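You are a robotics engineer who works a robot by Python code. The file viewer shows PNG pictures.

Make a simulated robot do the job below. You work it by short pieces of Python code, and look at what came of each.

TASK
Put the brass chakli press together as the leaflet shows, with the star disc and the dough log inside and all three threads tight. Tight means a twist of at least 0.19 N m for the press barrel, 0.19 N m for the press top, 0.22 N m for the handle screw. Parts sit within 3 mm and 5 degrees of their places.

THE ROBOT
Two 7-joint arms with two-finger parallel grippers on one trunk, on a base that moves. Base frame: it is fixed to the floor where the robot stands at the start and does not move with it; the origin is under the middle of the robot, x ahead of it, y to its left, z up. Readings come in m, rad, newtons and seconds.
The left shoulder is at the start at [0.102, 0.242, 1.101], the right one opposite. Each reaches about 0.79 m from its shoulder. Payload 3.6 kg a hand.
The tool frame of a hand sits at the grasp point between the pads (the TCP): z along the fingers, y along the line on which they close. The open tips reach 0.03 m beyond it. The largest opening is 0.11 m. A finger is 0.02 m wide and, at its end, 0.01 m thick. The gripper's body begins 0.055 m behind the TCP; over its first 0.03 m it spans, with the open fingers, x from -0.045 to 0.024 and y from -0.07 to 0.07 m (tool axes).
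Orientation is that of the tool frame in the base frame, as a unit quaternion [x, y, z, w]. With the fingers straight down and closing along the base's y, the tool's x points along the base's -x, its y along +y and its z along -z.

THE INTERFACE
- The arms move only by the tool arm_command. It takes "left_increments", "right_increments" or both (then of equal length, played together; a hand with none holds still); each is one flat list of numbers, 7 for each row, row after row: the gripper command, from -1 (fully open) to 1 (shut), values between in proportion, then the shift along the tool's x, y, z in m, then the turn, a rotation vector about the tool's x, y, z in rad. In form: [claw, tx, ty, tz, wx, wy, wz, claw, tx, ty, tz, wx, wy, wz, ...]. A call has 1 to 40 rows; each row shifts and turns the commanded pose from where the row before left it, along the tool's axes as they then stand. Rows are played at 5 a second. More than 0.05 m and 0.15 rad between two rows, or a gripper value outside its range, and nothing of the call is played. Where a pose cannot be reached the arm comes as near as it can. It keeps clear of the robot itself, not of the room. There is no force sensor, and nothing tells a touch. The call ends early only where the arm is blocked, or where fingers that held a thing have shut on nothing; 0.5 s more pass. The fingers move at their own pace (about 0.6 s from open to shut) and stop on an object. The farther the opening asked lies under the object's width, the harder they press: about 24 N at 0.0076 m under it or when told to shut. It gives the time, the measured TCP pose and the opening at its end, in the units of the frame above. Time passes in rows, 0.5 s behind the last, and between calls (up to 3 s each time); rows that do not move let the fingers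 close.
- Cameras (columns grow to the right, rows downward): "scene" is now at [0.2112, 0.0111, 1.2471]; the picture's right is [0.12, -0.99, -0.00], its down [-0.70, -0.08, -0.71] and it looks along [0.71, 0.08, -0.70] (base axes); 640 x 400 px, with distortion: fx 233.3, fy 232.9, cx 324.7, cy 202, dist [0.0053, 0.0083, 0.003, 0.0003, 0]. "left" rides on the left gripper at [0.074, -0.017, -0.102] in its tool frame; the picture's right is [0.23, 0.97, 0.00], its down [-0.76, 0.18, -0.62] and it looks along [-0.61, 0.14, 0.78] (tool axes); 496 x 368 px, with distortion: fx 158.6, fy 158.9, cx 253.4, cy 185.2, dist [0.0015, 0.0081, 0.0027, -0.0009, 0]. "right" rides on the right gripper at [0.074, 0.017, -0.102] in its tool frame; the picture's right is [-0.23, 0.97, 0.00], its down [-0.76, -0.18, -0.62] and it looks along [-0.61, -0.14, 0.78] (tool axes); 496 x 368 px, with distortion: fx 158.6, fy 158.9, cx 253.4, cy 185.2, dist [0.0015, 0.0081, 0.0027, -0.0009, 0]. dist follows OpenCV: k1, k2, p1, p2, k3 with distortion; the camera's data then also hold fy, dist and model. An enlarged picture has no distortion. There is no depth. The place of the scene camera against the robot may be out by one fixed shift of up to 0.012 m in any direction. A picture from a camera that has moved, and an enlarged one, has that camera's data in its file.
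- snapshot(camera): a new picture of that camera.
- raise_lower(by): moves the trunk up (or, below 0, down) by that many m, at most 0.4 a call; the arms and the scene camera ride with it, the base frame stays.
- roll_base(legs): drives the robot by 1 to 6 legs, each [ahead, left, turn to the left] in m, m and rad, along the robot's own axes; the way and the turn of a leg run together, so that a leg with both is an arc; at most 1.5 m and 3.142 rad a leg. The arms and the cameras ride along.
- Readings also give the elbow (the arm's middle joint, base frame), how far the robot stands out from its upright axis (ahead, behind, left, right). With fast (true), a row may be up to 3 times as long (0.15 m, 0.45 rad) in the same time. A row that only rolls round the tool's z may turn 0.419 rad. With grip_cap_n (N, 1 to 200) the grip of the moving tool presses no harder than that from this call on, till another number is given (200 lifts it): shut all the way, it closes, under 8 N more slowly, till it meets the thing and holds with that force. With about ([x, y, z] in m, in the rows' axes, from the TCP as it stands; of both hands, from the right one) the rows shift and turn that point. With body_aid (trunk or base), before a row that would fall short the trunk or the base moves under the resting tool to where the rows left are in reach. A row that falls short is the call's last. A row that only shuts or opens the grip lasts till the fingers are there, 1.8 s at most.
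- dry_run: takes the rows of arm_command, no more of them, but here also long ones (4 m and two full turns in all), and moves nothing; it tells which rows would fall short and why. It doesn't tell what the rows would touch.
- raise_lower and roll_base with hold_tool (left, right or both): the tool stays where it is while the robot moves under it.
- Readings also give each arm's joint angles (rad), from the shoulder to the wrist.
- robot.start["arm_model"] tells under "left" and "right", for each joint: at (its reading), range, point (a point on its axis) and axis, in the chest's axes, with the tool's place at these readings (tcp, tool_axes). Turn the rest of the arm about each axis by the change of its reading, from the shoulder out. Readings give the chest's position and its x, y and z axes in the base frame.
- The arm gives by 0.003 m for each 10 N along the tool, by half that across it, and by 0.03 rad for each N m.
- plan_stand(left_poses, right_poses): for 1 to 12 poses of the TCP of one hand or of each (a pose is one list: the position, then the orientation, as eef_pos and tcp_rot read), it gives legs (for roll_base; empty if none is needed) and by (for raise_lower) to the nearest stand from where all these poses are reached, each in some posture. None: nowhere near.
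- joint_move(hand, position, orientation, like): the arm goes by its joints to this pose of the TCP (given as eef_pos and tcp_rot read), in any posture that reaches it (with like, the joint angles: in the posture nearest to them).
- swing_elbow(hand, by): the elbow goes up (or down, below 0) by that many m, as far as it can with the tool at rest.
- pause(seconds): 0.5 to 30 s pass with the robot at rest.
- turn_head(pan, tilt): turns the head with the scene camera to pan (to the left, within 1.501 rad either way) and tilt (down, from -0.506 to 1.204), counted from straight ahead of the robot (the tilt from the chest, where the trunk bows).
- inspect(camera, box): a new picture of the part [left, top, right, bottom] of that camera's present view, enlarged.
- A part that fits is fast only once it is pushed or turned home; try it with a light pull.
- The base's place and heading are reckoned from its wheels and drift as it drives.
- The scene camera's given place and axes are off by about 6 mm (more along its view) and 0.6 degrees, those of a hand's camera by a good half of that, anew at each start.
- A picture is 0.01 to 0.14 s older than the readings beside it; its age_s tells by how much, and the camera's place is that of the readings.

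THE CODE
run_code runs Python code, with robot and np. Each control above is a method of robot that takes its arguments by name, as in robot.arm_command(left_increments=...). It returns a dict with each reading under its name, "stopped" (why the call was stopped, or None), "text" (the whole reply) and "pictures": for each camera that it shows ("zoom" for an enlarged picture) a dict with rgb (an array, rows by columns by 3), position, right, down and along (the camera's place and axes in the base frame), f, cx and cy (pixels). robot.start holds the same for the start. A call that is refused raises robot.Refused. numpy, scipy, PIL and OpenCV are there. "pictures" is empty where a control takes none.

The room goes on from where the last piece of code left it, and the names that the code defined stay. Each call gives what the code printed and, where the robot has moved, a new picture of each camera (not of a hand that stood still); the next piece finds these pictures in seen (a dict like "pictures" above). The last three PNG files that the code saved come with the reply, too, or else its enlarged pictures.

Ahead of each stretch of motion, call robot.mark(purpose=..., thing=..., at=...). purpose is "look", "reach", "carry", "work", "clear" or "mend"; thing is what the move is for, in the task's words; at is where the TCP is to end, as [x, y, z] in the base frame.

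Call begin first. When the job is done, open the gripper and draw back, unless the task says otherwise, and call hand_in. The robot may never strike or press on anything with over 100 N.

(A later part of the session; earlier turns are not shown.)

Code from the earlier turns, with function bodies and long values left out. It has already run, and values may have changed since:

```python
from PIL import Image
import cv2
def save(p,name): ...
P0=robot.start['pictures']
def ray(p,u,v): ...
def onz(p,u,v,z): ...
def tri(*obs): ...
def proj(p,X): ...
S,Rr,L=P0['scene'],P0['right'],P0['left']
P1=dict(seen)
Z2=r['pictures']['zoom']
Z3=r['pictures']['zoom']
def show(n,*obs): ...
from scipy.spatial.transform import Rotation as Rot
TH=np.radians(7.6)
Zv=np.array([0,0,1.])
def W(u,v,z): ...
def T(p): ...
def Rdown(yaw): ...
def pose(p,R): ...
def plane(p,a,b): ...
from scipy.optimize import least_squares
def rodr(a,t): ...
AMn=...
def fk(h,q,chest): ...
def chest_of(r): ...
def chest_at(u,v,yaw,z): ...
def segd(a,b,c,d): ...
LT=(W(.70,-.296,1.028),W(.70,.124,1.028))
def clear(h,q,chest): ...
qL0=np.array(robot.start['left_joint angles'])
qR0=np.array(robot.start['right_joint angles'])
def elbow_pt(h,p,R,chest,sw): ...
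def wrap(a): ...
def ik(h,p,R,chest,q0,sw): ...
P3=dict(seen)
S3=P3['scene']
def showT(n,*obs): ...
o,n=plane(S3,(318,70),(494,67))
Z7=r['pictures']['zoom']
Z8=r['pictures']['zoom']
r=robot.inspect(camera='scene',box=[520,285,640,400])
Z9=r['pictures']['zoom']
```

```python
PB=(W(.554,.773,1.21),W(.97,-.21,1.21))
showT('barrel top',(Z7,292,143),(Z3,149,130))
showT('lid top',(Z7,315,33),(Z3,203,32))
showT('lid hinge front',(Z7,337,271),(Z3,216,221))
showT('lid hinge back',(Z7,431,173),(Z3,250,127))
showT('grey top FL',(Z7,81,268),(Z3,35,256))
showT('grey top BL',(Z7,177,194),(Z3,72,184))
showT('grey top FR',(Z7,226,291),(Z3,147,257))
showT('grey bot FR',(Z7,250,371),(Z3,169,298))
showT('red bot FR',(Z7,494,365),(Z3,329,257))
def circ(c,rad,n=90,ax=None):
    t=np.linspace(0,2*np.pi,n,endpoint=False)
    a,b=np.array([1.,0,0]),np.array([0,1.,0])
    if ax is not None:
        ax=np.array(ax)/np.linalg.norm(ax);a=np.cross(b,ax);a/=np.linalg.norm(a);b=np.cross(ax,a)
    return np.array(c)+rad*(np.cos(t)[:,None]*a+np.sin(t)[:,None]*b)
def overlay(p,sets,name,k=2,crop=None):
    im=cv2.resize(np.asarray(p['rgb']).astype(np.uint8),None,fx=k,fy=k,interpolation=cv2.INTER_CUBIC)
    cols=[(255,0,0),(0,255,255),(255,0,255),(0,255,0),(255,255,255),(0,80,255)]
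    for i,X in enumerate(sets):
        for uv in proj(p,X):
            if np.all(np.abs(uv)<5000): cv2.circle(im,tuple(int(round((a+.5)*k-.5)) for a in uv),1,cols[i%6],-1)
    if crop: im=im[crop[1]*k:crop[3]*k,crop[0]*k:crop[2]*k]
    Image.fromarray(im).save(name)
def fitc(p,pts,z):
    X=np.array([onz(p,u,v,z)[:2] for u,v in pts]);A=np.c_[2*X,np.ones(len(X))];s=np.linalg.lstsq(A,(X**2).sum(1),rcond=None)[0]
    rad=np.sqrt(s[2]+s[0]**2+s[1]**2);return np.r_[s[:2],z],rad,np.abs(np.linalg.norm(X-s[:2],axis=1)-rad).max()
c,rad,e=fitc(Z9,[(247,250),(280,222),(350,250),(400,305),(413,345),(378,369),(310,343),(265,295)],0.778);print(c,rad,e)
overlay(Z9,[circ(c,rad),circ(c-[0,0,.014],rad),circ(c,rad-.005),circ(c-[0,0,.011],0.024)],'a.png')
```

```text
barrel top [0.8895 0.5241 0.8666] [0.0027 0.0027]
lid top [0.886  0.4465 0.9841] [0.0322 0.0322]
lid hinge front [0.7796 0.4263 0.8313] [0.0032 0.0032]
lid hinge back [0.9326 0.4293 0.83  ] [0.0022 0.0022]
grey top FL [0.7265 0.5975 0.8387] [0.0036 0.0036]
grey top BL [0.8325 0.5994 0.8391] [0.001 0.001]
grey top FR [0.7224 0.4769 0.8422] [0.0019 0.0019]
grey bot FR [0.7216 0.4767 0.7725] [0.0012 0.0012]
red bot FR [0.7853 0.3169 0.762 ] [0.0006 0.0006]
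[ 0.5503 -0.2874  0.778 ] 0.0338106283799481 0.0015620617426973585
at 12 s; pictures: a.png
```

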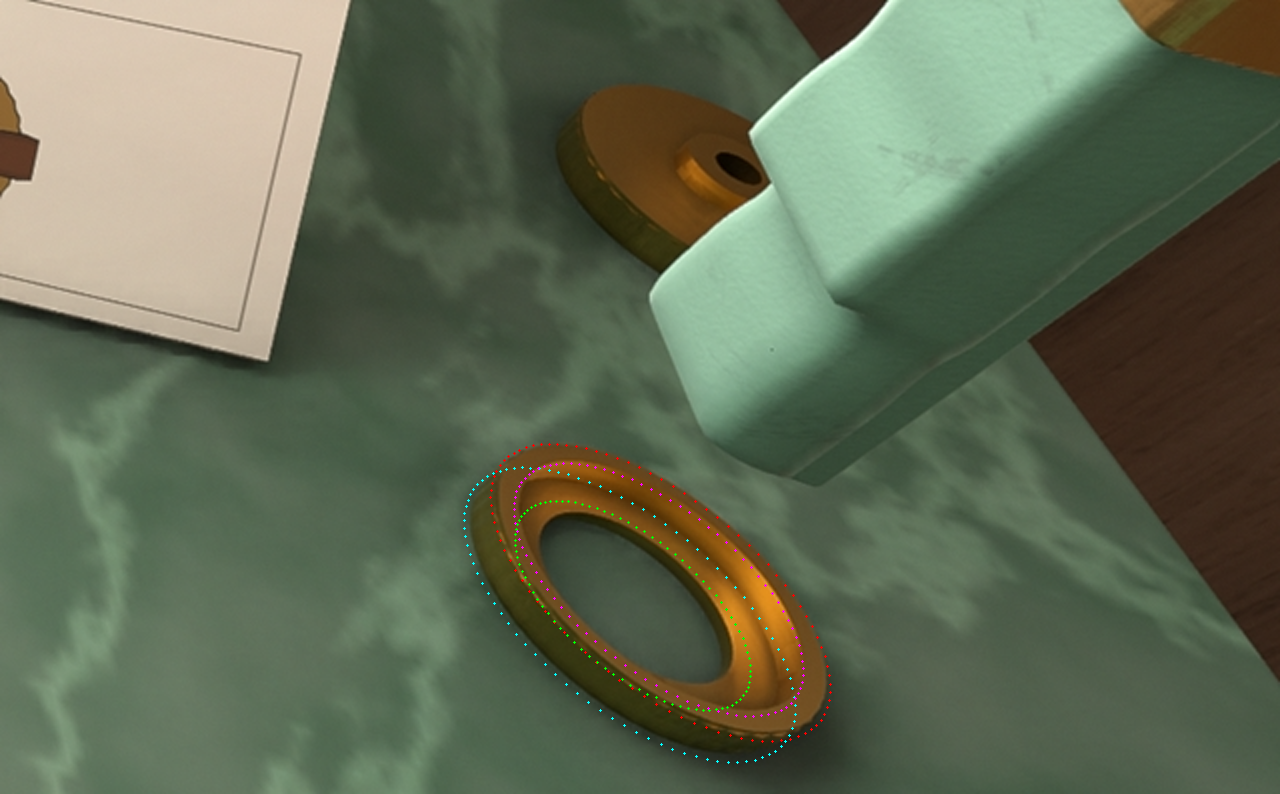

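```python
from scipy.spatial.transform import Slerp
ST={'r':r}
GR={'left':-1.0,'right':-1.0}
def gap2c(g): return float(np.clip(1-2*g/0.11,-1,1))
def upd(r):
    if 'left_eef_pos' in r: ST['r']=r
    return r
def cur(h):
    r=ST['r'];return np.array(r[h+'_eef_pos'],float),Rot.from_quat(r[h+'_tcp_rot']).as_matrix()
def path(p0,R0,g0,wps,v=0.04,w=0.135,blend=0.6,n=None,ease=1.5):
    P=[np.array(p0)];Rs=[R0];G=[g0]
    for wp in wps:
        P.append(np.array(wp[0],float));Rs.append(wp[1] if wp[1] is not None else Rs[-1]);G.append(wp[2] if len(wp)>2 and wp[2] is not None else G[-1])
    P=np.array(P);RR=Rot.from_matrix(np.array(Rs))
    Ls=[max(np.linalg.norm(P[i+1]-P[i])/v,(RR[i].inv()*RR[i+1]).magnitude()/w,1e-3) for i in range(len(P)-1)]
    s=np.r_[0,np.cumsum(Ls)];Lt=s[-1];sl=Slerp(s,RR)
    if n is None: n=int(np.ceil(Lt+ease))
    t=np.linspace(0,n,400);e=min(ease,n/2);vel=np.minimum(1,np.minimum(t,n-t)/max(e,1e-6));cs=np.r_[0,np.cumsum((vel[1:]+vel[:-1])/2)];cs*=Lt/cs[-1]
    out=[]
    for k in range(1,n+1):
        x=min(np.interp(k,t,cs),Lt);b=min(blend,x,Lt-x);xs=np.clip(x+np.linspace(-b,b,9),0,Lt)
        out.append((np.array([np.interp(xs,s,P[:,j]).mean() for j in range(3)]),sl(xs).mean().as_matrix(),float(np.interp(x,s,G))))
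    return out
def rows_of(p0,R0,poses):
    rows=[];p,R=p0,R0
    for pp,RR,g in poses:
        rows+= [float(g)]+[float(a) for a in R.T@(pp-p)]+[float(a) for a in Rot.from_matrix(R.T@RR).as_rotvec()];p,R=pp,RR
    return rows
def brief(r):
    print('t',r['clock'],'stopped',r['stopped'],'base',r['robot x, y, heading'],'chest',r['chest position'])
    for h in ('left','right'):
        R=Rot.from_quat(r[h+'_tcp_rot']).as_matrix()
        print(h,'uvz',T(r[h+'_eef_pos']),'z',T(R[:,2]),'x',T(R[:,0]),'gap',r[h+'_finger_gap'],'\n   q',r[h+'_joint angles'],'elbow',T(r[h+'_elbow']))
def plan(left=None,right=None,**kw):
    ps={}
    for h,wps in (('left',left),('right',right)):
        if wps: ps[h]=path(*cur(h),GR[h],wps,**kw)
    n=max(len(x) for x in ps.values());kw['n']=n
    for h,wps in (('left',left),('right',right)):
        if wps: ps[h]=path(*cur(h),GR[h],wps,**kw)
    return ps
def go(left=None,right=None,dry=False,extra={},**kw):
    ps=plan(left,right,**kw)
    a={h+'_increments':rows_of(*cur(h),x) for h,x in ps.items()}
    if dry:
        r=robot.dry_run(**a);print(len(list(ps.values())[0]),'rows',r['text']);return r
    r=upd(robot.arm_command(**a,**extra))
    for h,x in ps.items(): GR[h]=x[-1][2]
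    brief(r);return r
r=upd(robot.snapshot(camera='scene'));print(r.keys())
```

```text
dict_keys(['stopped', 'text', 'taken', 'pictures'])
at 12 s; pictures: none, as the robot has not moved
```

```python
ST['r']={'left_eef_pos':[0.4726,0.1984,1.0783],'left_tcp_rot':[-0.001,1,0,-0.001],'right_eef_pos':[0.3746,-0.1732,1.0986],'right_tcp_rot':[0,1,-0.001,-0.002]}
a=dict(left=[([0.36,0.25,0.95],Rdown(-np.pi/2-TH),gap2c(0.09))],right=[([0.37,-0.20,1.11],Rdown(-np.radians(115)-TH),gap2c(0.085))])
d=go(dry=True,**a)
```

```text
17 rows every row is in reach
at 12 s; pictures: scene
```

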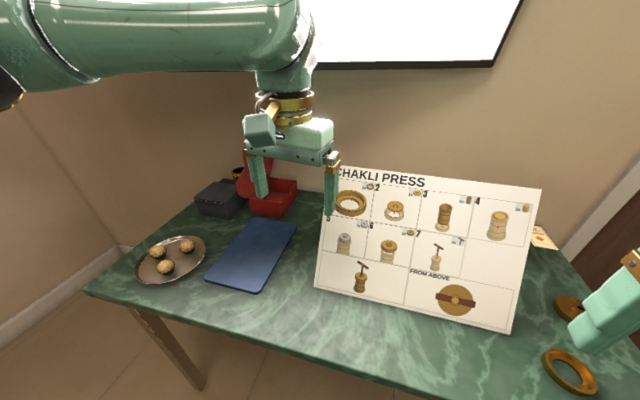

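```python
robot.mark(purpose='reach',thing='press barrel',at=[0.36,0.25,0.95])
r=go(**a)
```

```text
t 16.2 stopped None base [0.0009, -0.0018, 0.002] chest [0.083, -0.0012, 1.1036]
left uvz [0.3904 0.1992 0.9483] z [ 0.0036 -0.0048 -1.    ] x [ 0.1351  0.9908 -0.0042] gap 0.0909 
   q [1.986, 1.169, -1.6, 2.45, 2.353, -1.951, 0.344] elbow [0.3154 0.4796 1.1272]
right uvz [ 0.3395 -0.2475  1.1091] z [-0.0017  0.0036 -1.    ] x [0.5397 0.8418 0.0021] gap 0.0839 
   q [2.285, 0.887, -1.381, 2.159, -1.845, 2.33, -0.607] elbow [ 0.2311 -0.5008  1.2053]
at 16 s; pictures: scene, right, left
```

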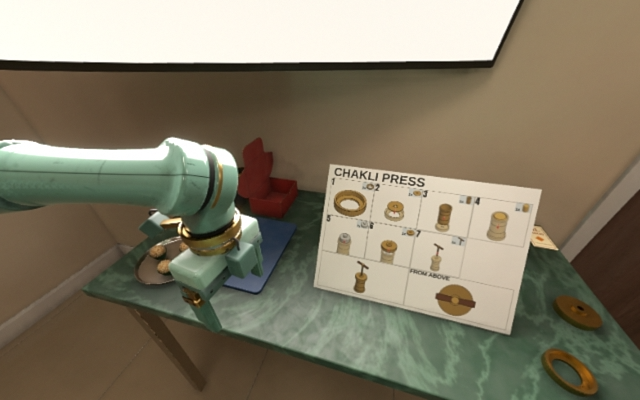

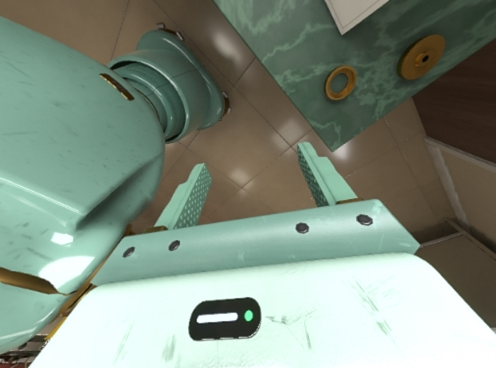

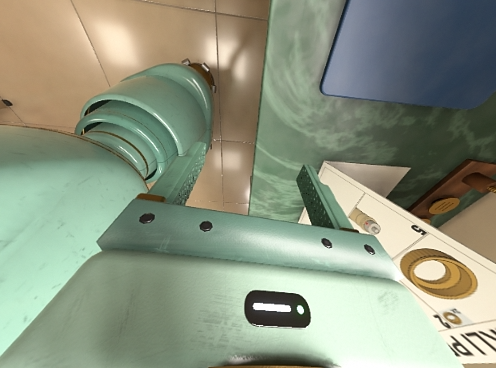

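```python
P4=dict(seen)
def ony(p,u,v,y):
    o,d=ray(p,u,v); return o+d*(y-o[1])/d[1]
for uv in [(148,188),(135,168),(160,165),(178,145),(213,130)]: print('L',uv,ony(P4['left'],*uv,0.0),ony(P4['left'],*uv,0.08))
for uv in [(165,150),(155,195),(150,110),(125,85),(186,105),(120,235)]: print('R',uv,ony(P4['right'],*uv,0.0),ony(P4['right'],*uv,-0.06))
r=robot.inspect(camera='left',box=[396,145,496,230]); Z10=r['pictures']['zoom']; save(Z10,'a.png')
r=robot.inspect(camera='scene',box=[215,130,315,225]); Z11=r['pictures']['zoom']; save(Z11,'b.png')
overlay(P4['right'],[circ([0,0,.76],.15),circ([0,0,.76],.12),circ([0,0,.76],.18)],'c1.png',k=1)
overlay(P4['left'],[circ([0,0,.76],.15),circ([0,0,.76],.12),circ([0,0,.76],.18)],'c2.png',k=1)
import os
im=np.hstack([np.array(Image.open(f)) for f in ('c1.png','c2.png')]);os.remove('c1.png');os.remove('c2.png');Image.fromarray(im).save('c.png')
```

```text
L (148, 188) [0.1332 0.     0.727 ] [0.1849 0.08   0.8072]
L (135, 168) [0.0629 0.     0.6538] [0.132  0.08   0.7522]
L (160, 165) [0.1162 0.     0.6181] [0.172  0.08   0.7253]
L (178, 145) [0.1184 0.     0.4695] [0.1737 0.08   0.6134]
L (213, 130) [0.2104 0.     0.2467] [0.243  0.08   0.4457]
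R (165, 150) [31.6409  0.     41.4895] [18.2686 -0.06   24.2389]
R (155, 195) [1.3226 0.     1.9606] [ 0.9346 -0.06    1.6389]
R (150, 110) [-0.0281  0.      0.4896] [ 0.1624 -0.06    0.7979]
R (125, 85) [0.1676 0.     0.7983] [ 0.2743 -0.06    0.9744]
R (186, 105) [-0.3202  0.     -0.4997] [-0.0047 -0.06    0.2323]
R (120, 235) [1.4636 0.     1.7309] [ 1.0152 -0.06    1.5076]
at 16 s; pictures: a.png, b.png, c.png
```

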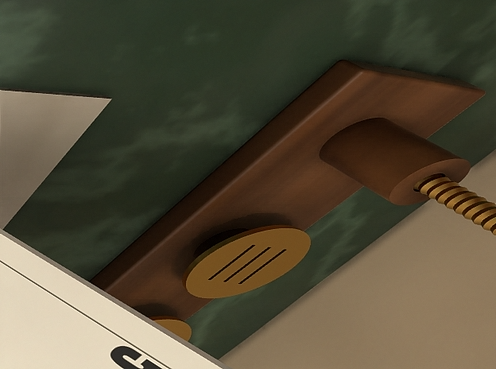

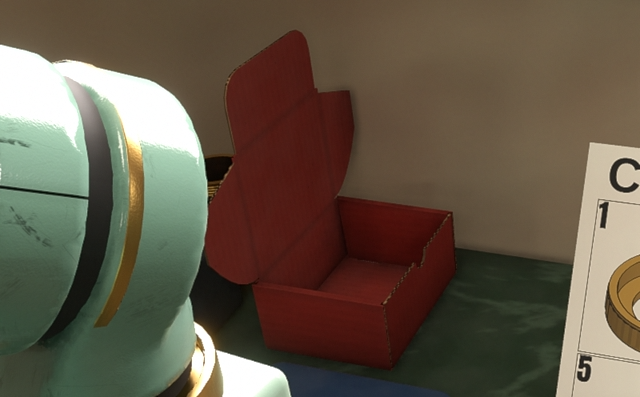

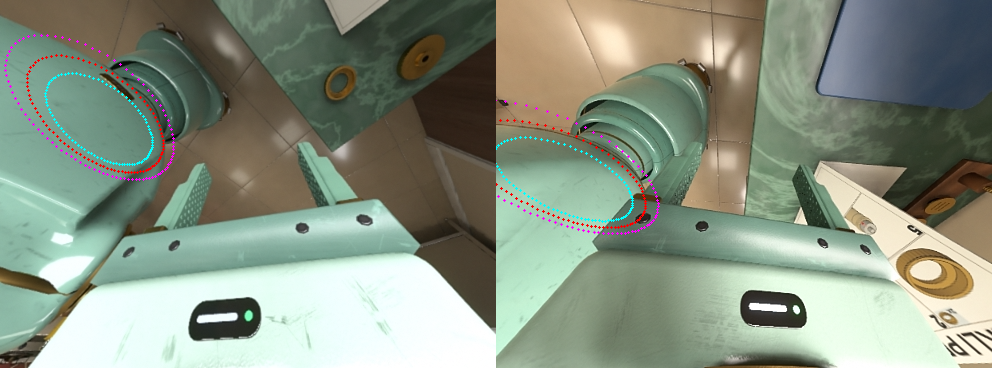

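```python
print('legs',T(onz(S,176,367,0)),T(onz(S,427,360,0)),T(onz(S3,201,388,0)))
showT('lid top back',(Z11,296,31),(Z3,203,32))
showT('lid top front',(Z11,229,76),(Z3,172,82))
showT('lid fold back',(Z11,318,91),(Z3,223,63))
showT('lid flap back',(Z11,349,91),(Z3,241,48))
showT('lid fold front',(Z11,235,160),(Z3,184,150))
showT('rack FL',(Z10,343,62),(Z2,410,153))
showT('rack BL',(Z10,486,92),(Z2,399,225))
showT('slot disc',(Z10,249,265),(Z2,278,182))
print(T(onz(Z10,111,98,.762)))
print('edge',[T(onz(P4['left'],*uv,.762)) for uv in [(270,5),(252,200)]],[T(onz(P4['right'],*uv,.762)) for uv in [(214,0),(331,150)]])
```

```text
legs [0.4525 0.6338 0.    ] [ 0.4586 -0.4793  0.    ] [0.4533 0.6407 0.    ]
lid top back [0.9004 0.4242 0.9989] [0.0026 0.0026]
lid top front [0.829  0.4404 0.9878] [0.0059 0.0059]
lid fold back [0.923  0.4269 0.9383] [0.0019 0.0019]
lid flap back [0.9778 0.4276 0.9164] [0.0017 0.0017]
lid fold front [0.7852 0.4258 0.9382] [0.0004 0.0004]
rack FL [0.8346 0.1538 0.762 ] [0.0011 0.0011]
rack BL [0.9031 0.1496 0.7717] [0.0015 0.0015]
slot disc [0.8604 0.0426 0.7869] [0.0005 0.0005]
[0.7373 0.1238 0.762 ]
edge [array([0.3991, 0.3267, 0.762 ]), array([ 0.4063, -0.0039,  0.762 ])] [array([ 0.4046, -0.0814,  0.762 ]), array([ 0.4041, -0.5138,  0.762 ])]
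at 16 s; pictures: none, as the robot has not moved
```

```python
def leg_to(u,v,yaw,frm=None):
    x,y,h=frm if frm is not None else ST['r']['robot x, y, heading']
    d=W(u,v,0)[:2]-[x,y];th=TH+yaw-h;a=-(h+th/2)
    b=np.array([[np.cos(a),-np.sin(a)],[np.sin(a),np.cos(a)]])@d/np.sinc(th/2/np.pi)
    return [float(b[0]),float(b[1]),float(th)]
robot.mark(purpose='reach',thing='press barrel',at=list(map(float,W(.575,.53,.95))))
lg=leg_to(0.215,0.28,0);print(lg)
r=upd(robot.roll_base(legs=[lg]));brief(r);print(T(list(r['robot x, y, heading'][:2])+[0]))
```

```text
[0.19562638089067794, 0.2955037583476039, 0.13064502315156903]
t 19.3 stopped None base [0.1759, 0.2953, 0.122] chest [0.259, 0.3103, 1.1051]
left uvz [0.5792 0.52   0.9484] z [ 0.0041 -0.0017 -1.    ] x [ 0.0138  0.9999 -0.0017] gap 0.0909 
   q [1.986, 1.171, -1.602, 2.449, 2.351, -1.95, 0.342] elbow [0.4716 0.7874 1.1266]
right uvz [0.5816 0.0697 1.1085] z [-0.0011  0.0062 -1.    ] x [0.4357 0.9001 0.0051] gap 0.0839 
   q [2.285, 0.887, -1.381, 2.159, -1.845, 2.328, -0.609] elbow [ 0.5028 -0.1935  1.205 ]
[0.2134 0.2694 0.    ]
at 19 s; pictures: scene, right, left
```

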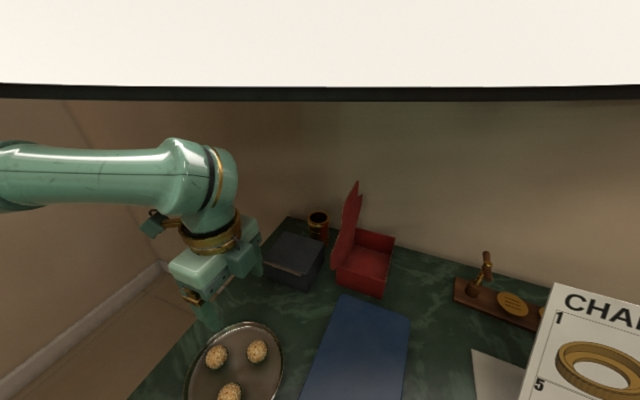

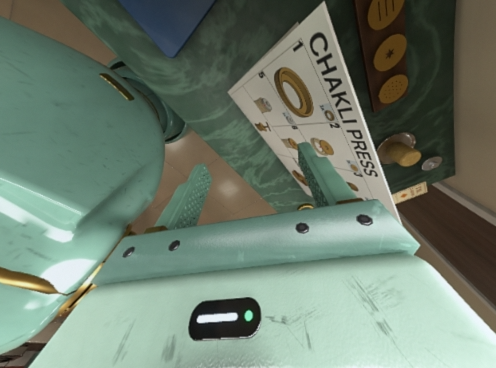

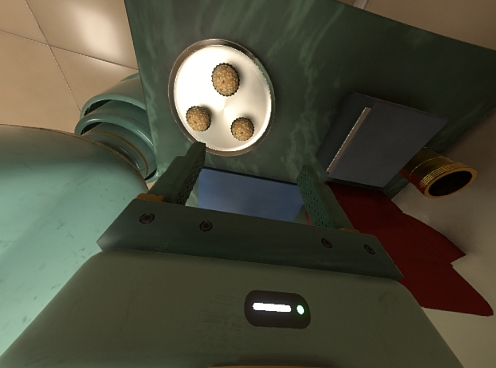

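```python
P5=dict(seen)
def zoom(cam,box,name=None):
    z=robot.inspect(camera=cam,box=[int(b) for b in box])['pictures']['zoom']
    if name: save(z,name)
    return z
Za=zoom('scene',[270,195,370,260],'a.png')
Zb=zoom('left',[395,135,490,206],'b.png')
Zc=zoom('right',[365,120,460,195],'c.png')
```

```text
at 19 s; pictures: a.png, b.png, c.png
```

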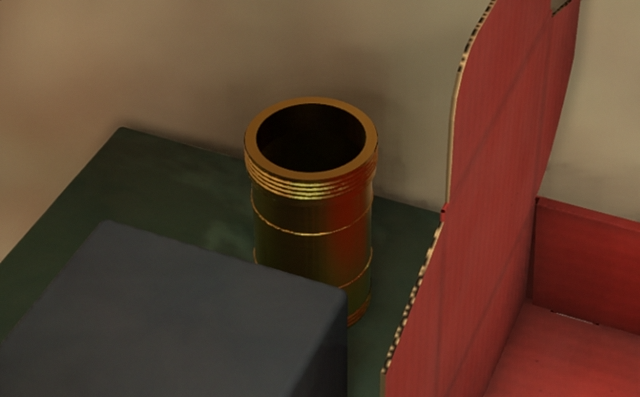

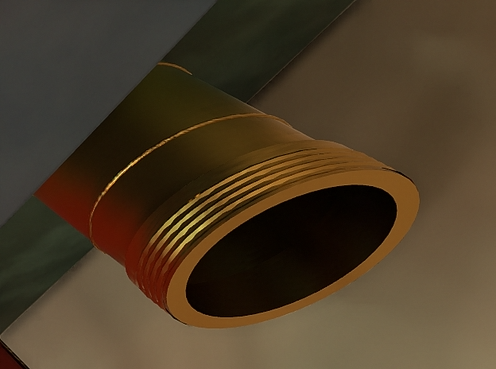

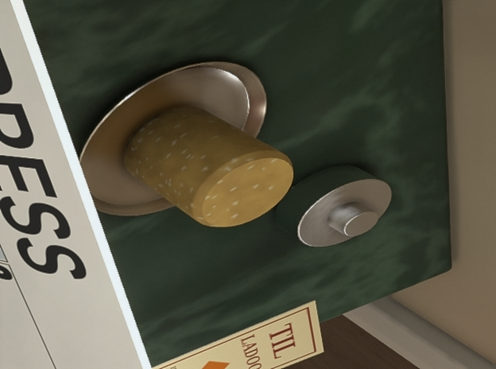

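```python
Zd=zoom('scene',[440,240,570,335],'a.png')
Ze=zoom('right',[325,0,465,115],'b.png')
Zf=zoom('right',[260,80,400,210],'c.png')
```

```text
at 19 s; pictures: a.png, b.png, c.png
```

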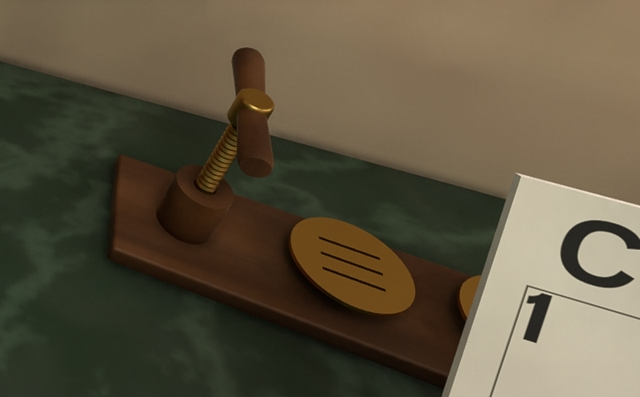

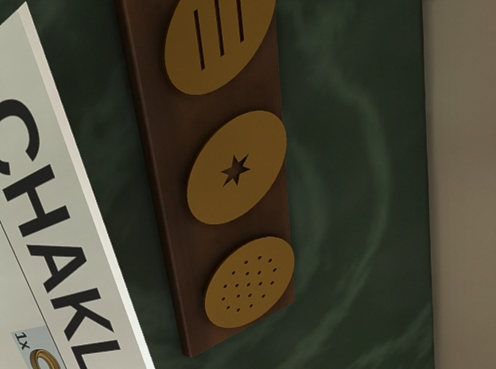

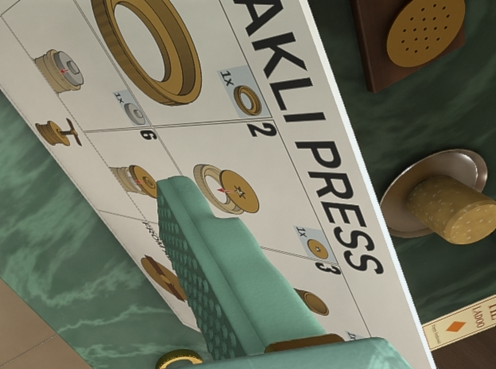

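```python
def toolcam(p,h,r=None):
    r=r or ST['r'];t=np.array(r[h+'_eef_pos']);R=Rot.from_quat(r[h+'_tcp_rot']).as_matrix();q=dict(p)
    q['position']=R.T@(p['position']-t)
    for k in ('right','down','along'): q[k]=R.T@p[k]
    return q
def padlines(gap):
    out=[]
    for s in (-1,1):
        y=s*gap/2
        out.append(np.array([[x,y,z] for x in (-.01,0,.01) for z in np.arange(-.03,.0301,.002)]+[[x,y,z] for z in (0,.03) for x in np.arange(-.01,.0101,.002)]))
    return out
FL1=zoom('left',[135,130,235,215]);FL2=zoom('left',[275,155,375,240])
FR1=zoom('right',[140,155,240,240]);FR2=zoom('right',[275,130,375,215])
for k in ('position','right','down','along'): print(k,toolcam(FL1,'left')[k],toolcam(FR1,'right')[k])
def combo(files,name,vert=False):
    im=(np.vstack if vert else np.hstack)([np.array(Image.open(f)) for f in files])
    for f in files: os.remove(f)
    Image.fromarray(im).save(name)
def bright(p,g=0.55):
    q=dict(p);q['rgb']=(255*(np.asarray(p['rgb'])/255.)**g).astype(np.uint8);return q
overlay(bright(toolcam(FL1,'left')),padlines(.0909),'1.png');overlay(bright(toolcam(FL2,'left')),padlines(.0909),'2.png');combo(['1.png','2.png'],'a.png')
overlay(toolcam(FR1,'right'),padlines(.0839),'1.png');overlay(toolcam(FR2,'right'),padlines(.0839),'2.png');combo(['1.png','2.png'],'b.png')
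```

```text
position [ 0.0745 -0.0184 -0.1031] [ 0.0743  0.0163 -0.1021]
right [ 0.2276  0.9738 -0.0004] [-0.2278  0.9737 -0.0011]
down [-0.7605  0.1775 -0.6246] [-0.7613 -0.1789 -0.6233]
along [-0.6082  0.1424  0.7809] [-0.6071 -0.1412  0.782 ]
at 19 s; pictures: a.png, b.png
```

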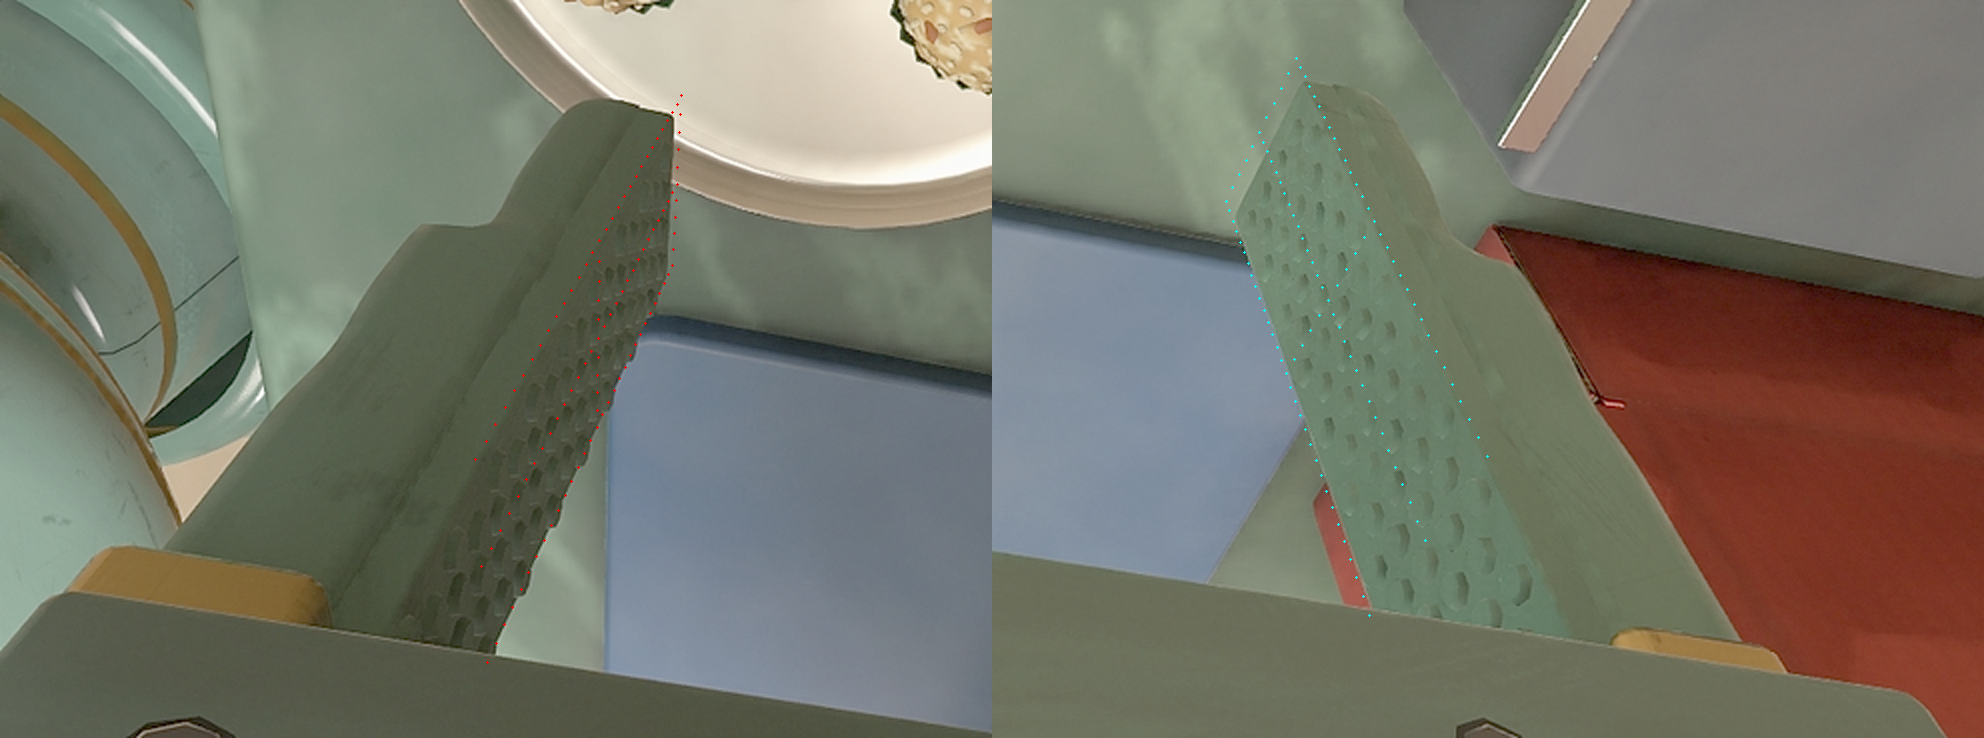

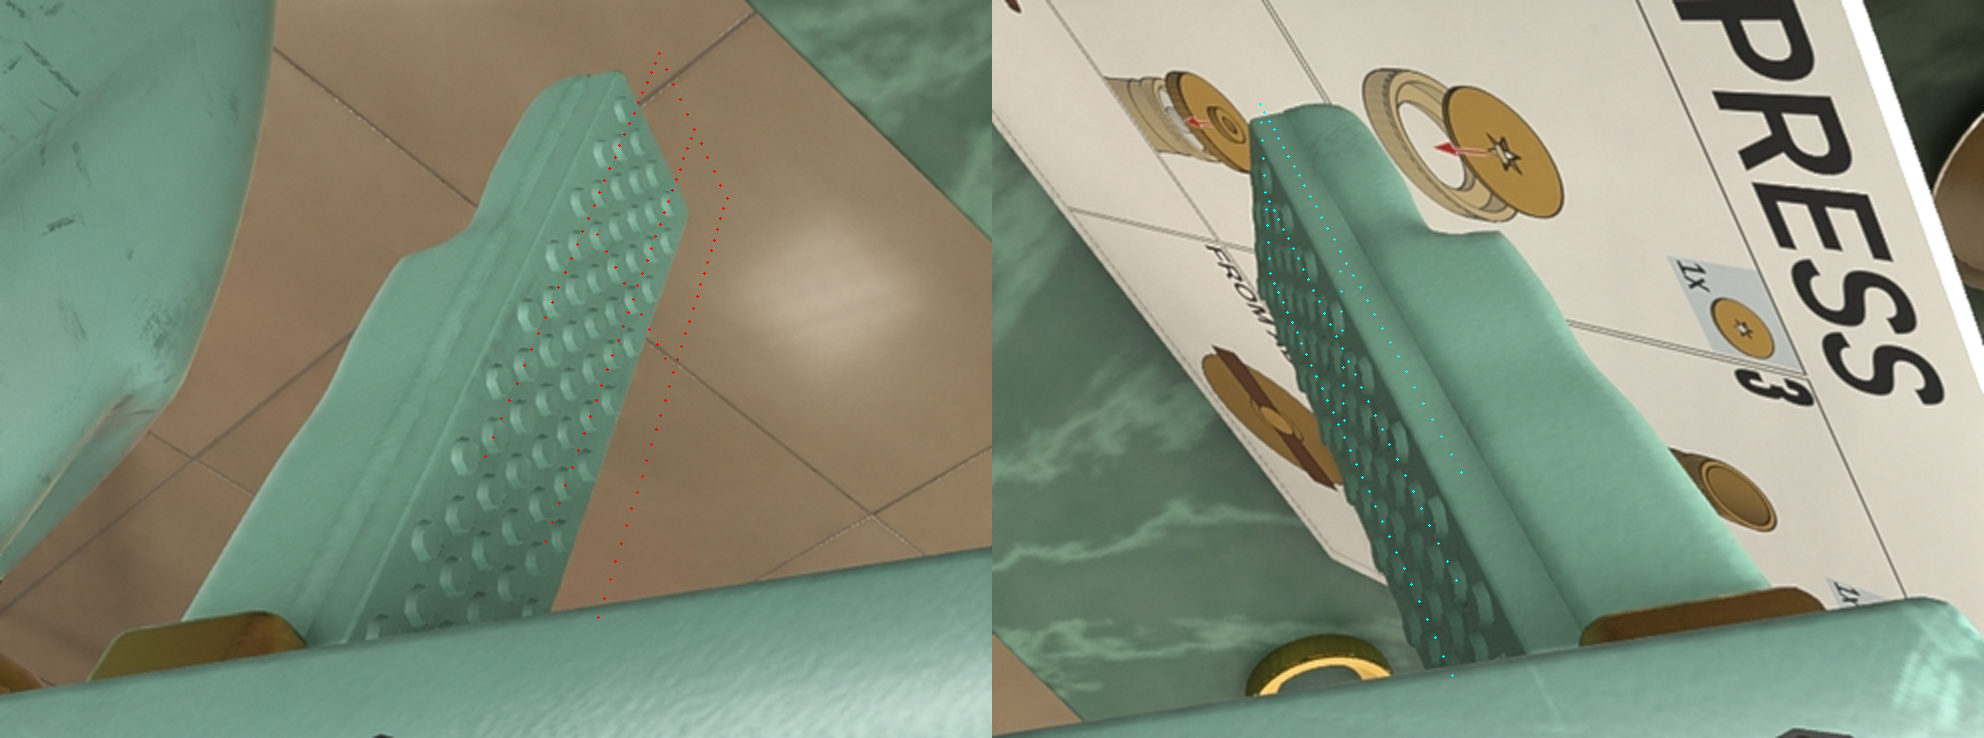

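```python
MT={}
for h in ('left','right'):
    q=toolcam(P0[h],h,robot.start);MT[h]=(q['position'],np.array([q['right'],q['down'],q['along']]).T);print(h,MT[h])
CAL={'left':np.zeros(6),'right':np.zeros(6)}
def toolpose(p,h):
    Rc=np.array([p['right'],p['down'],p['along']]).T;R=Rot.from_matrix(Rc@np.linalg.inv(MT[h][1])).as_matrix()
    return p['position']-R@MT[h][0],R
def tcam(p,h,c=None):
    c=CAL[h] if c is None else c;q=dict(p);Rc=Rot.from_rotvec(c[3:]).as_matrix()@MT[h][1]
    q['position']=MT[h][0]+c[:3];q['right'],q['down'],q['along']=Rc.T;return q
def wcam(p,h,c=None):
    t,R=toolpose(p,h);q=tcam(p,h,c);q['position']=t+R@q['position']
    for k in ('right','down','along'): q[k]=R@q[k]
    return q
FO={'left':(0.0909,[(FL1,1,-1,672,113),(FL1,-1,-1,667,272),(FL2,1,1,313,82),(FL2,-1,1,244,217)],[(FL1,-1,-1,492,650),(FL2,-1,1,380,610),(FL2,1,1,586,640)]),
    'right':(0.0839,[(FR1,1,-1,622,70),(FR1,-1,-1,688,212),(FR2,1,1,259,120),(FR2,-1,1,261,277)],[(FR1,1,-1,350,640),(FR1,-1,-1,551,610),(FR2,1,1,535,650),(FR2,-1,1,443,665)])}
def fres(h,c,hw,dy):
    gap,A,B=FO[h];o=[]
    for p,sx,sy,u,v in A: o+=list(proj(tcam(p,h,c),[sx*hw,sy*(gap/2+dy),0.0298])[0]-[u/2-.25,v/2-.25])
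    for p,sx,sy,u,v in B:
        a,b=proj(tcam(p,h,c),[[sx*hw,sy*(gap/2+dy),z] for z in (0.03,-0.03)]);d=(b-a)/np.linalg.norm(b-a);w=np.array([u/2,v/2])-a;o.append(d[0]*w[1]-d[1]*w[0])
    return np.array(o)
for h in FO:
    s=least_squares(lambda x:np.r_[fres(h,x[:6],x[6],x[7]),x[:3]/.003,x[3:6]/.004,x[7]/.0005],np.r_[np.zeros(6),.0095,0],x_scale=1e-3);print(h,s.x,s.fun.round(1));CAL[h]=s.x[:6]
from scipy.ndimage import map_coordinates,gaussian_filter
def edges(p,c,rad,rng=6,n=120,arc=None,ax=None,minq=0.3,sign=0):
    im=gaussian_filter(np.asarray(p['rgb']).astype(float),(0.8,0.8,0));X=circ(c,rad,n,ax);uv=proj(p,X);uo=proj(p,circ(c,rad*1.02,n,ax))
    tg=np.roll(uv,-1,0)-np.roll(uv,1,0);nr=np.c_[tg[:,1],-tg[:,0]];nr/=np.linalg.norm(nr,axis=1)[:,None];nr*=np.sign(((uo-uv)*nr).sum(1))[:,None]
    s=np.arange(-rng,rng+.01,.25);out=[];H,Wd=im.shape[:2]
    for i in range(n):
        if arc is not None and not arc(*uv[i]): continue
        Q=uv[i]+s[:,None]*nr[i]
        if Q.min()<1 or Q[:,0].max()>Wd-2 or Q[:,1].max()>H-2: continue
        pr=np.array([map_coordinates(im[...,k],[Q[:,1],Q[:,0]],order=1) for k in range(3)]);gr=pr[:,4:]-pr[:,:-4]
        g=np.linalg.norm(gr,axis=0) if sign==0 else sign*gr[0]
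        j=g.argmax()
        if 0<j<len(g)-1: out.append((*Q[j+2],g[j]))
    out=np.array(out);return out[out[:,2]>minq*np.median(out[:,2]),:2]
def onzs(p,uv,z):
    d=np.array(p['along'])+((uv[:,0]-p['cx'])/p['f'])[:,None]*np.array(p['right'])+((uv[:,1]-p['cy'])/p['f'])[:,None]*np.array(p['down'])
    return p['position']+d*((z-p['position'][2])/d[:,2])[:,None]
def refine(p,pts,z,rng=5,**kw):
    c,rad,_=fitc(p,pts,z)
    for rg in (rng,3):
        E=edges(p,c,rad,rg,**kw);X=onzs(p,E,z)[:,:2]
        s=least_squares(lambda x:(np.linalg.norm(X-x[:2],axis=1)-x[2])*1e3,np.r_[c[:2],rad],loss='cauchy',f_scale=0.15,x_scale=1e-3);c=np.r_[s.x[:2],z];rad=s.x[2]
    ok=np.abs(s.fun)<0.4
    return c,rad,E[ok],(int(ok.sum()),len(ok),round(float(np.std(s.fun[ok])),2))
for z in (.85,.86,.87):
    a=refine(Za,[(245,137),(310,96),(378,138),(312,182),(262,165),(360,108)],z);b=refine(wcam(Zb,'left'),[(167,300),(230,220),(350,168),(419,200),(350,280),(215,328)],z)
    print(z,T(a[0]),a[1],a[3],T(b[0]),b[1],b[3])
```

```text
left (array([ 0.0746, -0.017 , -0.1031]), array([[ 0.2272, -0.7597, -0.6093],
       [ 0.9739,  0.1777,  0.1415],
       [ 0.0009, -0.6255,  0.7802]]))
right (array([ 0.0733,  0.016 , -0.0999]), array([[-0.2259, -0.7617, -0.6074],
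       [ 0.9742, -0.1766, -0.1408],
       [ 0.    , -0.6235,  0.7819]]))
left [-0.0002 -0.0022  0.0031 -0.0023  0.0016 -0.0053  0.0096  0.0002] [ 1.3 -0.4 -0.6  1.9  0.3 -1.2  0.1 -0.2 -0.7  1.4 -1.3 -0.1 -0.7  1.
 -0.6  0.4 -1.3  0.5]
right [-0.0016  0.0024  0.0022 -0.0022  0.0047  0.0012  0.0092  0.0002] [-0.5  0.8 -0.1 -1.6 -1.4 -1.1  2.8  0.9  1.2 -0.9  1.  -2.3 -0.5  0.8
  0.7 -0.6  1.2  0.3  0.5]
0.85 [0.9058 0.5265 0.85  ] 0.031015186707753075 (87, 111, 0.18) [0.8964 0.509  0.85  ] 0.030901648341844865 (112, 117, 0.14)
0.86 [0.8942 0.5213 0.86  ] 0.030268824153688163 (88, 111, 0.18) [0.8794 0.5133 0.86  ] 0.02934180165204846 (112, 117, 0.13)
0.87 [0.8826 0.5161 0.87  ] 0.02952053832536865 (92, 111, 0.19) [0.8624 0.5176 0.87  ] 0.027782842978867794 (112, 117, 0.12)
at 19 s; pictures: none, as the robot has not moved
```

```python
def orth(M):
    a,_,b=np.linalg.svd(M);return a@b
MT['left']=(np.array([.0742,-.017,-.102]),orth(np.array([[.2271,.9739,0],[-.7608,.1777,-.6242],[-.608,.1415,.7812]]).T))
MT['right']=(np.array([.0742,.017,-.102]),orth(np.array([[-.2271,.9739,0],[-.7608,-.1777,-.6242],[-.608,-.1415,.7812]]).T))
for h in FO:
    s=least_squares(lambda x:np.r_[fres(h,x[:6],x[6],x[7])/1.5,x[:3]/.0025,x[3:6]/.0035,x[7]/.0005],np.r_[np.zeros(6),.0095,0],x_scale=1e-3);print(h,s.x,s.fun.round(1));CAL[h]=s.x[:6]
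for h in ('left','right'):
    for PP in (P0,P1,P3,P4,P5):
        t,R=toolpose(PP[h],h);print(h,t,R[:,2])
    print(' reading',cur(h)[0],cur(h)[1][:,2],'fk',fk(h,ST['r'][h+'_joint angles'],chest_of(ST['r']))[0])
print(toolpose(Zb,'left')[0],toolpose(FL1,'left')[0])
a=dict(left=[(W(.888,.514,.925),Rdown(-np.pi/2),gap2c(0.09))])
d=go(dry=True,**a)
for sw in (-0.1,0,0.3,0.6):
    s=ik('left',W(.888,.514,.925),Rdown(-np.pi/2),chest_of(ST['r']),qL0,sw);print(sw,s,clear('left',s[0],chest_of(ST['r'])))
```

```text
left [ 0.0001 -0.0018  0.002  -0.0004  0.0007 -0.0027  0.0096  0.0002] [ 0.9 -0.1 -0.3  1.5  0.2 -1.1  0.2 -0.3 -0.6  0.9 -0.9  0.1 -0.7  0.8
 -0.1  0.2 -0.8  0.4]
right [-0.0017  0.0016  0.0037 -0.0017  0.0032  0.      0.0093  0.0005] [-0.5  0.4 -0.1 -1.1 -0.8 -0.9  2.   0.5  1.  -0.4  0.4 -1.7 -0.7  0.7
  1.5 -0.5  0.9  0.   1.1]
left [0.473  0.1978 1.0777] [-0.0002 -0.0002 -1.    ]
left [0.474  0.1975 1.4268] [-0.0046 -0.0004 -1.    ]
left [0.4723 0.1981 1.0777] [-0.0014  0.0001 -1.    ]
left [0.3595 0.2493 0.9498] [ 0.0058 -0.0011 -1.    ]
left [0.504  0.5921 0.9495] [ 0.0051 -0.0014 -1.    ]
 reading [0.5053 0.592  0.9484] [ 0.0043 -0.0012 -1.    ] fk [0.5036 0.5914 0.9505]
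right [ 0.3747 -0.1736  1.0956] [-0.003  0.    -1.   ]
right [ 0.3727 -0.173   1.4451] [ 0.0021  0.0004 -1.    ]
right [ 0.3747 -0.1717  1.0968] [-0.0058 -0.003  -1.    ]
right [ 0.3698 -0.1994  1.1071] [ 0.0017  0.006  -1.    ]
right [0.5667 0.1465 1.1085] [-0.0005  0.0066 -1.    ]
 reading [0.5673 0.146  1.1085] [-0.0019  0.006  -1.    ] fk [0.566  0.145  1.1103]
[0.504  0.5921 0.9495] [0.504  0.5921 0.9495]
10 rows every row is in reach
-0.1 (array([ 1.7846,  0.4284, -1.4615,  0.8735,  2.1573, -2.0058, -0.4514]), np.float64(5.72178460256119e-05), np.float64(0.705049853830293)) {'leaf': np.float64(0.433), 'panel': np.float64(0.111), 'el': array([0.617, 0.614, 1.098])}
0 (array([ 1.8293,  0.4306, -1.5715,  0.8735,  2.214 , -1.9422, -0.4832]), np.float64(5.85548235952862e-05), np.float64(0.6483805483552687)) {'leaf': np.float64(0.433), 'panel': np.float64(0.102), 'el': array([0.617, 0.615, 1.108])}
0.3 (array([ 1.9607,  0.4106, -1.8997,  0.8734,  2.3981, -1.7619, -0.5891]), np.float64(6.342346714581582e-05), np.float64(0.4642531868365336)) {'leaf': np.float64(0.433), 'panel': np.float64(0.072), 'el': array([0.616, 0.61 , 1.138])}
0.6 (array([ 2.0765,  0.3535, -2.2173,  0.8734,  2.6091, -1.6032, -0.7117]), np.float64(6.918423877791826e-05), np.float64(0.2532680908992764)) {'leaf': np.float64(0.433), 'panel': np.float64(0.047), 'el': array([0.615, 0.597, 1.165])}
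at 19 s; pictures: scene
```

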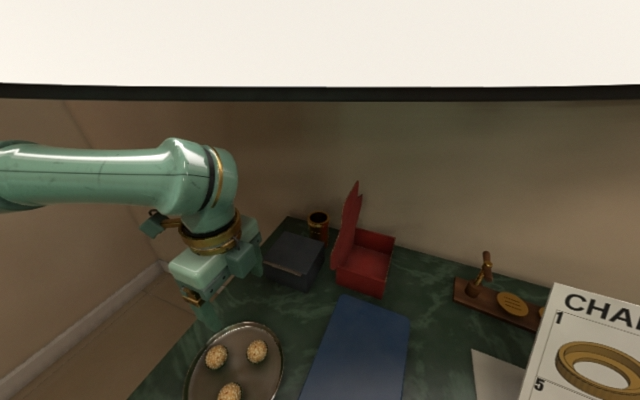

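```python
def cur(h):
    r=ST['r'];ps=[np.array(r[h+'_eef_pos'],float)];Rs=[Rot.from_quat(r[h+'_tcp_rot']).as_matrix()]
    p,R,_=fk(h,r[h+'_joint angles'],chest_of(r));ps.append(p);Rs.append(R)
    pic=r['pictures'].get(h)
    if pic is None:
        pic=robot.snapshot(camera=h)['pictures'][h];r['pictures'][h]=pic
    p,R=toolpose(pic,h);ps.append(p);Rs.append(R)
    return np.mean(ps,0),Rot.from_matrix(np.array(Rs)).mean().as_matrix()
def mark(purpose,thing,at): robot.mark(purpose=purpose,thing=thing,at=[round(float(a),4) for a in at])
def hz(h,box,name=None):
    z=zoom(h,box,name);t,R=cur(h);q=tcam(z,h);q['position']=t+R@q['position']
    for k in ('right','down','along'): q[k]=R@q[k]
    q['tool']=(t,R);q['hand']=h
    return q
mark('reach','press barrel',W(.888,.514,.905))
r=go(left=[(W(.66,.53,.912),Rdown(-np.pi/2),gap2c(0.09)),(W(.888,.514,.905),None)])
Zg=hz('left',[180,70,340,190],'a.png')
```

```text
t 21.8 stopped None base [0.1757, 0.295, 0.122] chest [0.2593, 0.3105, 1.105]
left uvz [0.8884 0.5154 0.9038] z [ 0.  0. -1.] x [-0.0046  1.      0.    ] gap 0.0909 
   q [1.756, 0.438, -1.477, 0.892, 2.128, -1.953, -0.468] elbow [0.615  0.6189 1.0874]
right uvz [0.5819 0.07   1.1084] z [-0.0019  0.0035 -1.    ] x [0.4357 0.9001 0.0023] gap 0.0839 
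   q [2.285, 0.887, -1.381, 2.159, -1.845, 2.328, -0.609] elbow [ 0.5028 -0.1935  1.205 ]
at 22 s; pictures: scene, left, a.png
```

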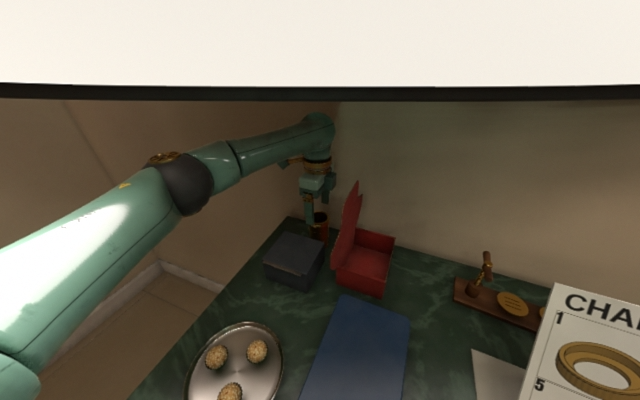

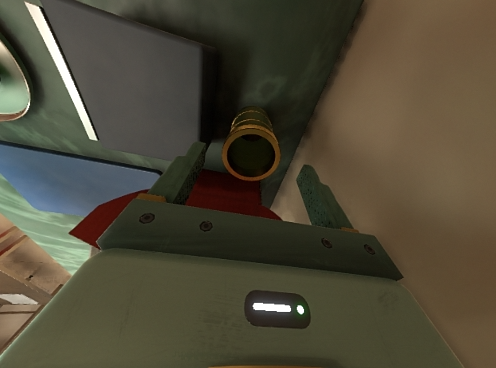

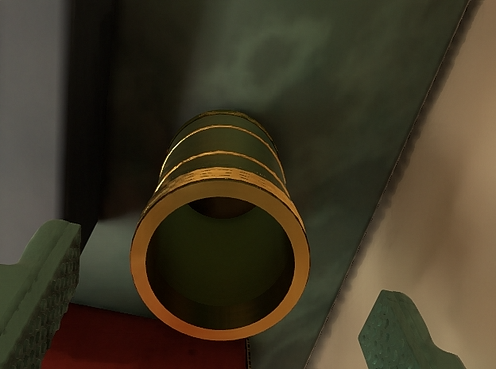

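```python
Zbw=wcam(Zb,'left')
for z in (.85,.855,.86):
    a=refine(Zg,[(132,255),(220,179),(309,255),(222,339)],z);b=refine(Zbw,[(167,300),(230,220),(350,168),(419,200),(350,280),(215,328)],z)
    ai=refine(Zg,[(146,260),(220,196),(295,260),(222,329)],z);bi=refine(Zbw,[(186,293),(260,215),(360,184),(396,207),(330,283),(220,316)],z)
    print(z,T(a[0]),round(a[1],4),a[3],T(b[0]),round(b[1],4),'| in',T(ai[0]),round(ai[1],4),T(bi[0]),round(bi[1],4))
a=refine(Zg,[(132,255),(220,179),(309,255),(222,339)],.854);ai=refine(Zg,[(146,260),(220,196),(295,260),(222,329)],.854)
c=a[0];overlay(bright(Zg),[circ(c,a[1]),circ([c[0],c[1],.762],a[1]),circ([c[0],c[1],.762],ai[1]),circ(c-[0,0,.012],a[1])],'a.png')
print(T(Zg['tool'][0]))
```

```text
0.85 [0.8853 0.5068 0.85  ] 0.0318 (99, 120, 0.15) [0.8972 0.508  0.85  ] 0.0309 | in [0.8854 0.5064 0.85  ] 0.0263 [0.8972 0.508  0.85  ] 0.0258
0.855 [0.8848 0.5095 0.855 ] 0.0308 (99, 120, 0.14) [0.8887 0.5102 0.855 ] 0.0301 | in [0.8849 0.5091 0.855 ] 0.0255 [0.8888 0.5102 0.855 ] 0.0252
0.86 [0.8842 0.5121 0.86  ] 0.0298 (99, 120, 0.14) [0.8803 0.5124 0.86  ] 0.0294 | in [0.8843 0.5117 0.86  ] 0.0246 [0.8803 0.5124 0.86  ] 0.0245
[0.8874 0.5148 0.904 ]
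at 22 s; pictures: a.png
```

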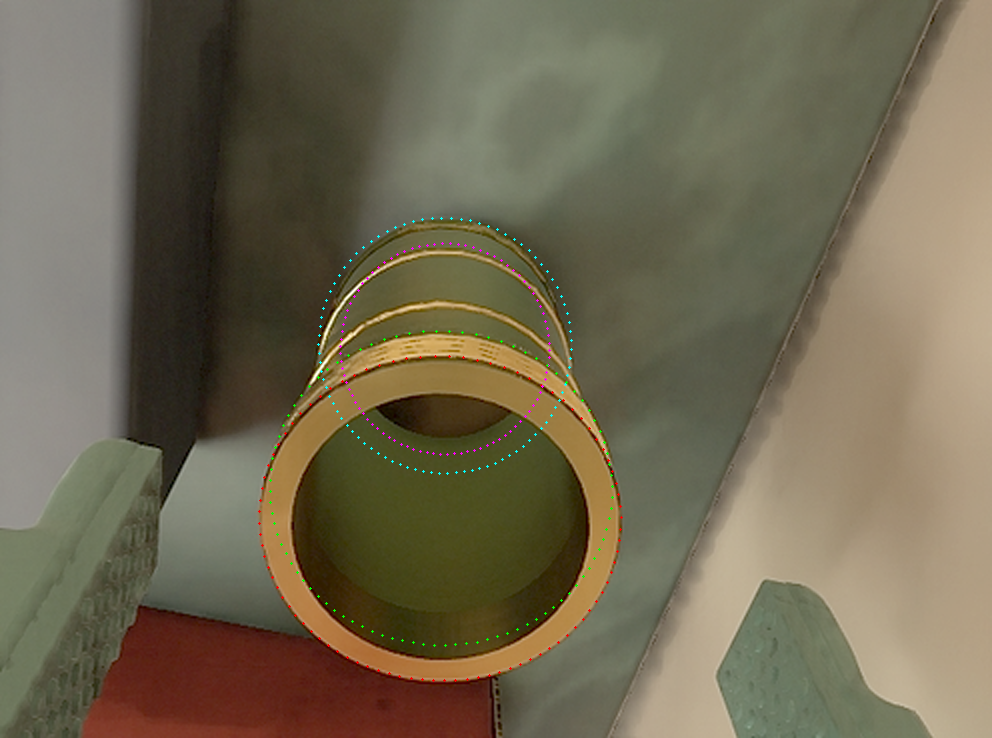

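```python
Zh=zoom('scene',[260,140,370,250])
t,R=cur('left')
grid=[np.array([t+R@[x,0,z] for x in np.arange(-.06,.1201,.02) for z in np.arange(-.16,.0401,.02)]),np.array([t+R@[x,y,.03] for x in (-.01,.01) for y in (-.055,.055)]+[t+R@MT['left'][0]])]
overlay(bright(Zh),grid,'a.png',k=3,crop=[120,0,520,397])
t4,R4=toolpose(P4['left'],'left')
def box(lo,hi,n=8):
    out=[]
    for a in range(3):
        b,c=[i for i in range(3) if i!=a]
        for x in (lo[b],hi[b]):
            for y in (lo[c],hi[c]):
                for s in np.linspace(lo[a],hi[a],n):
                    p=np.zeros(3);p[a],p[b],p[c]=s,x,y;out.append(p)
    return np.array(out)
overlay(P4['scene'],[t4+box([-.045,-.025,-.1],[-.024,.025,-.06])@R4.T,t4+box([-.024,-.07,-.1],[.024,.07,-.055])@R4.T],'b.png',k=5,crop=[120,180,300,345])
```

```text
at 22 s; pictures: a.png, b.png
```

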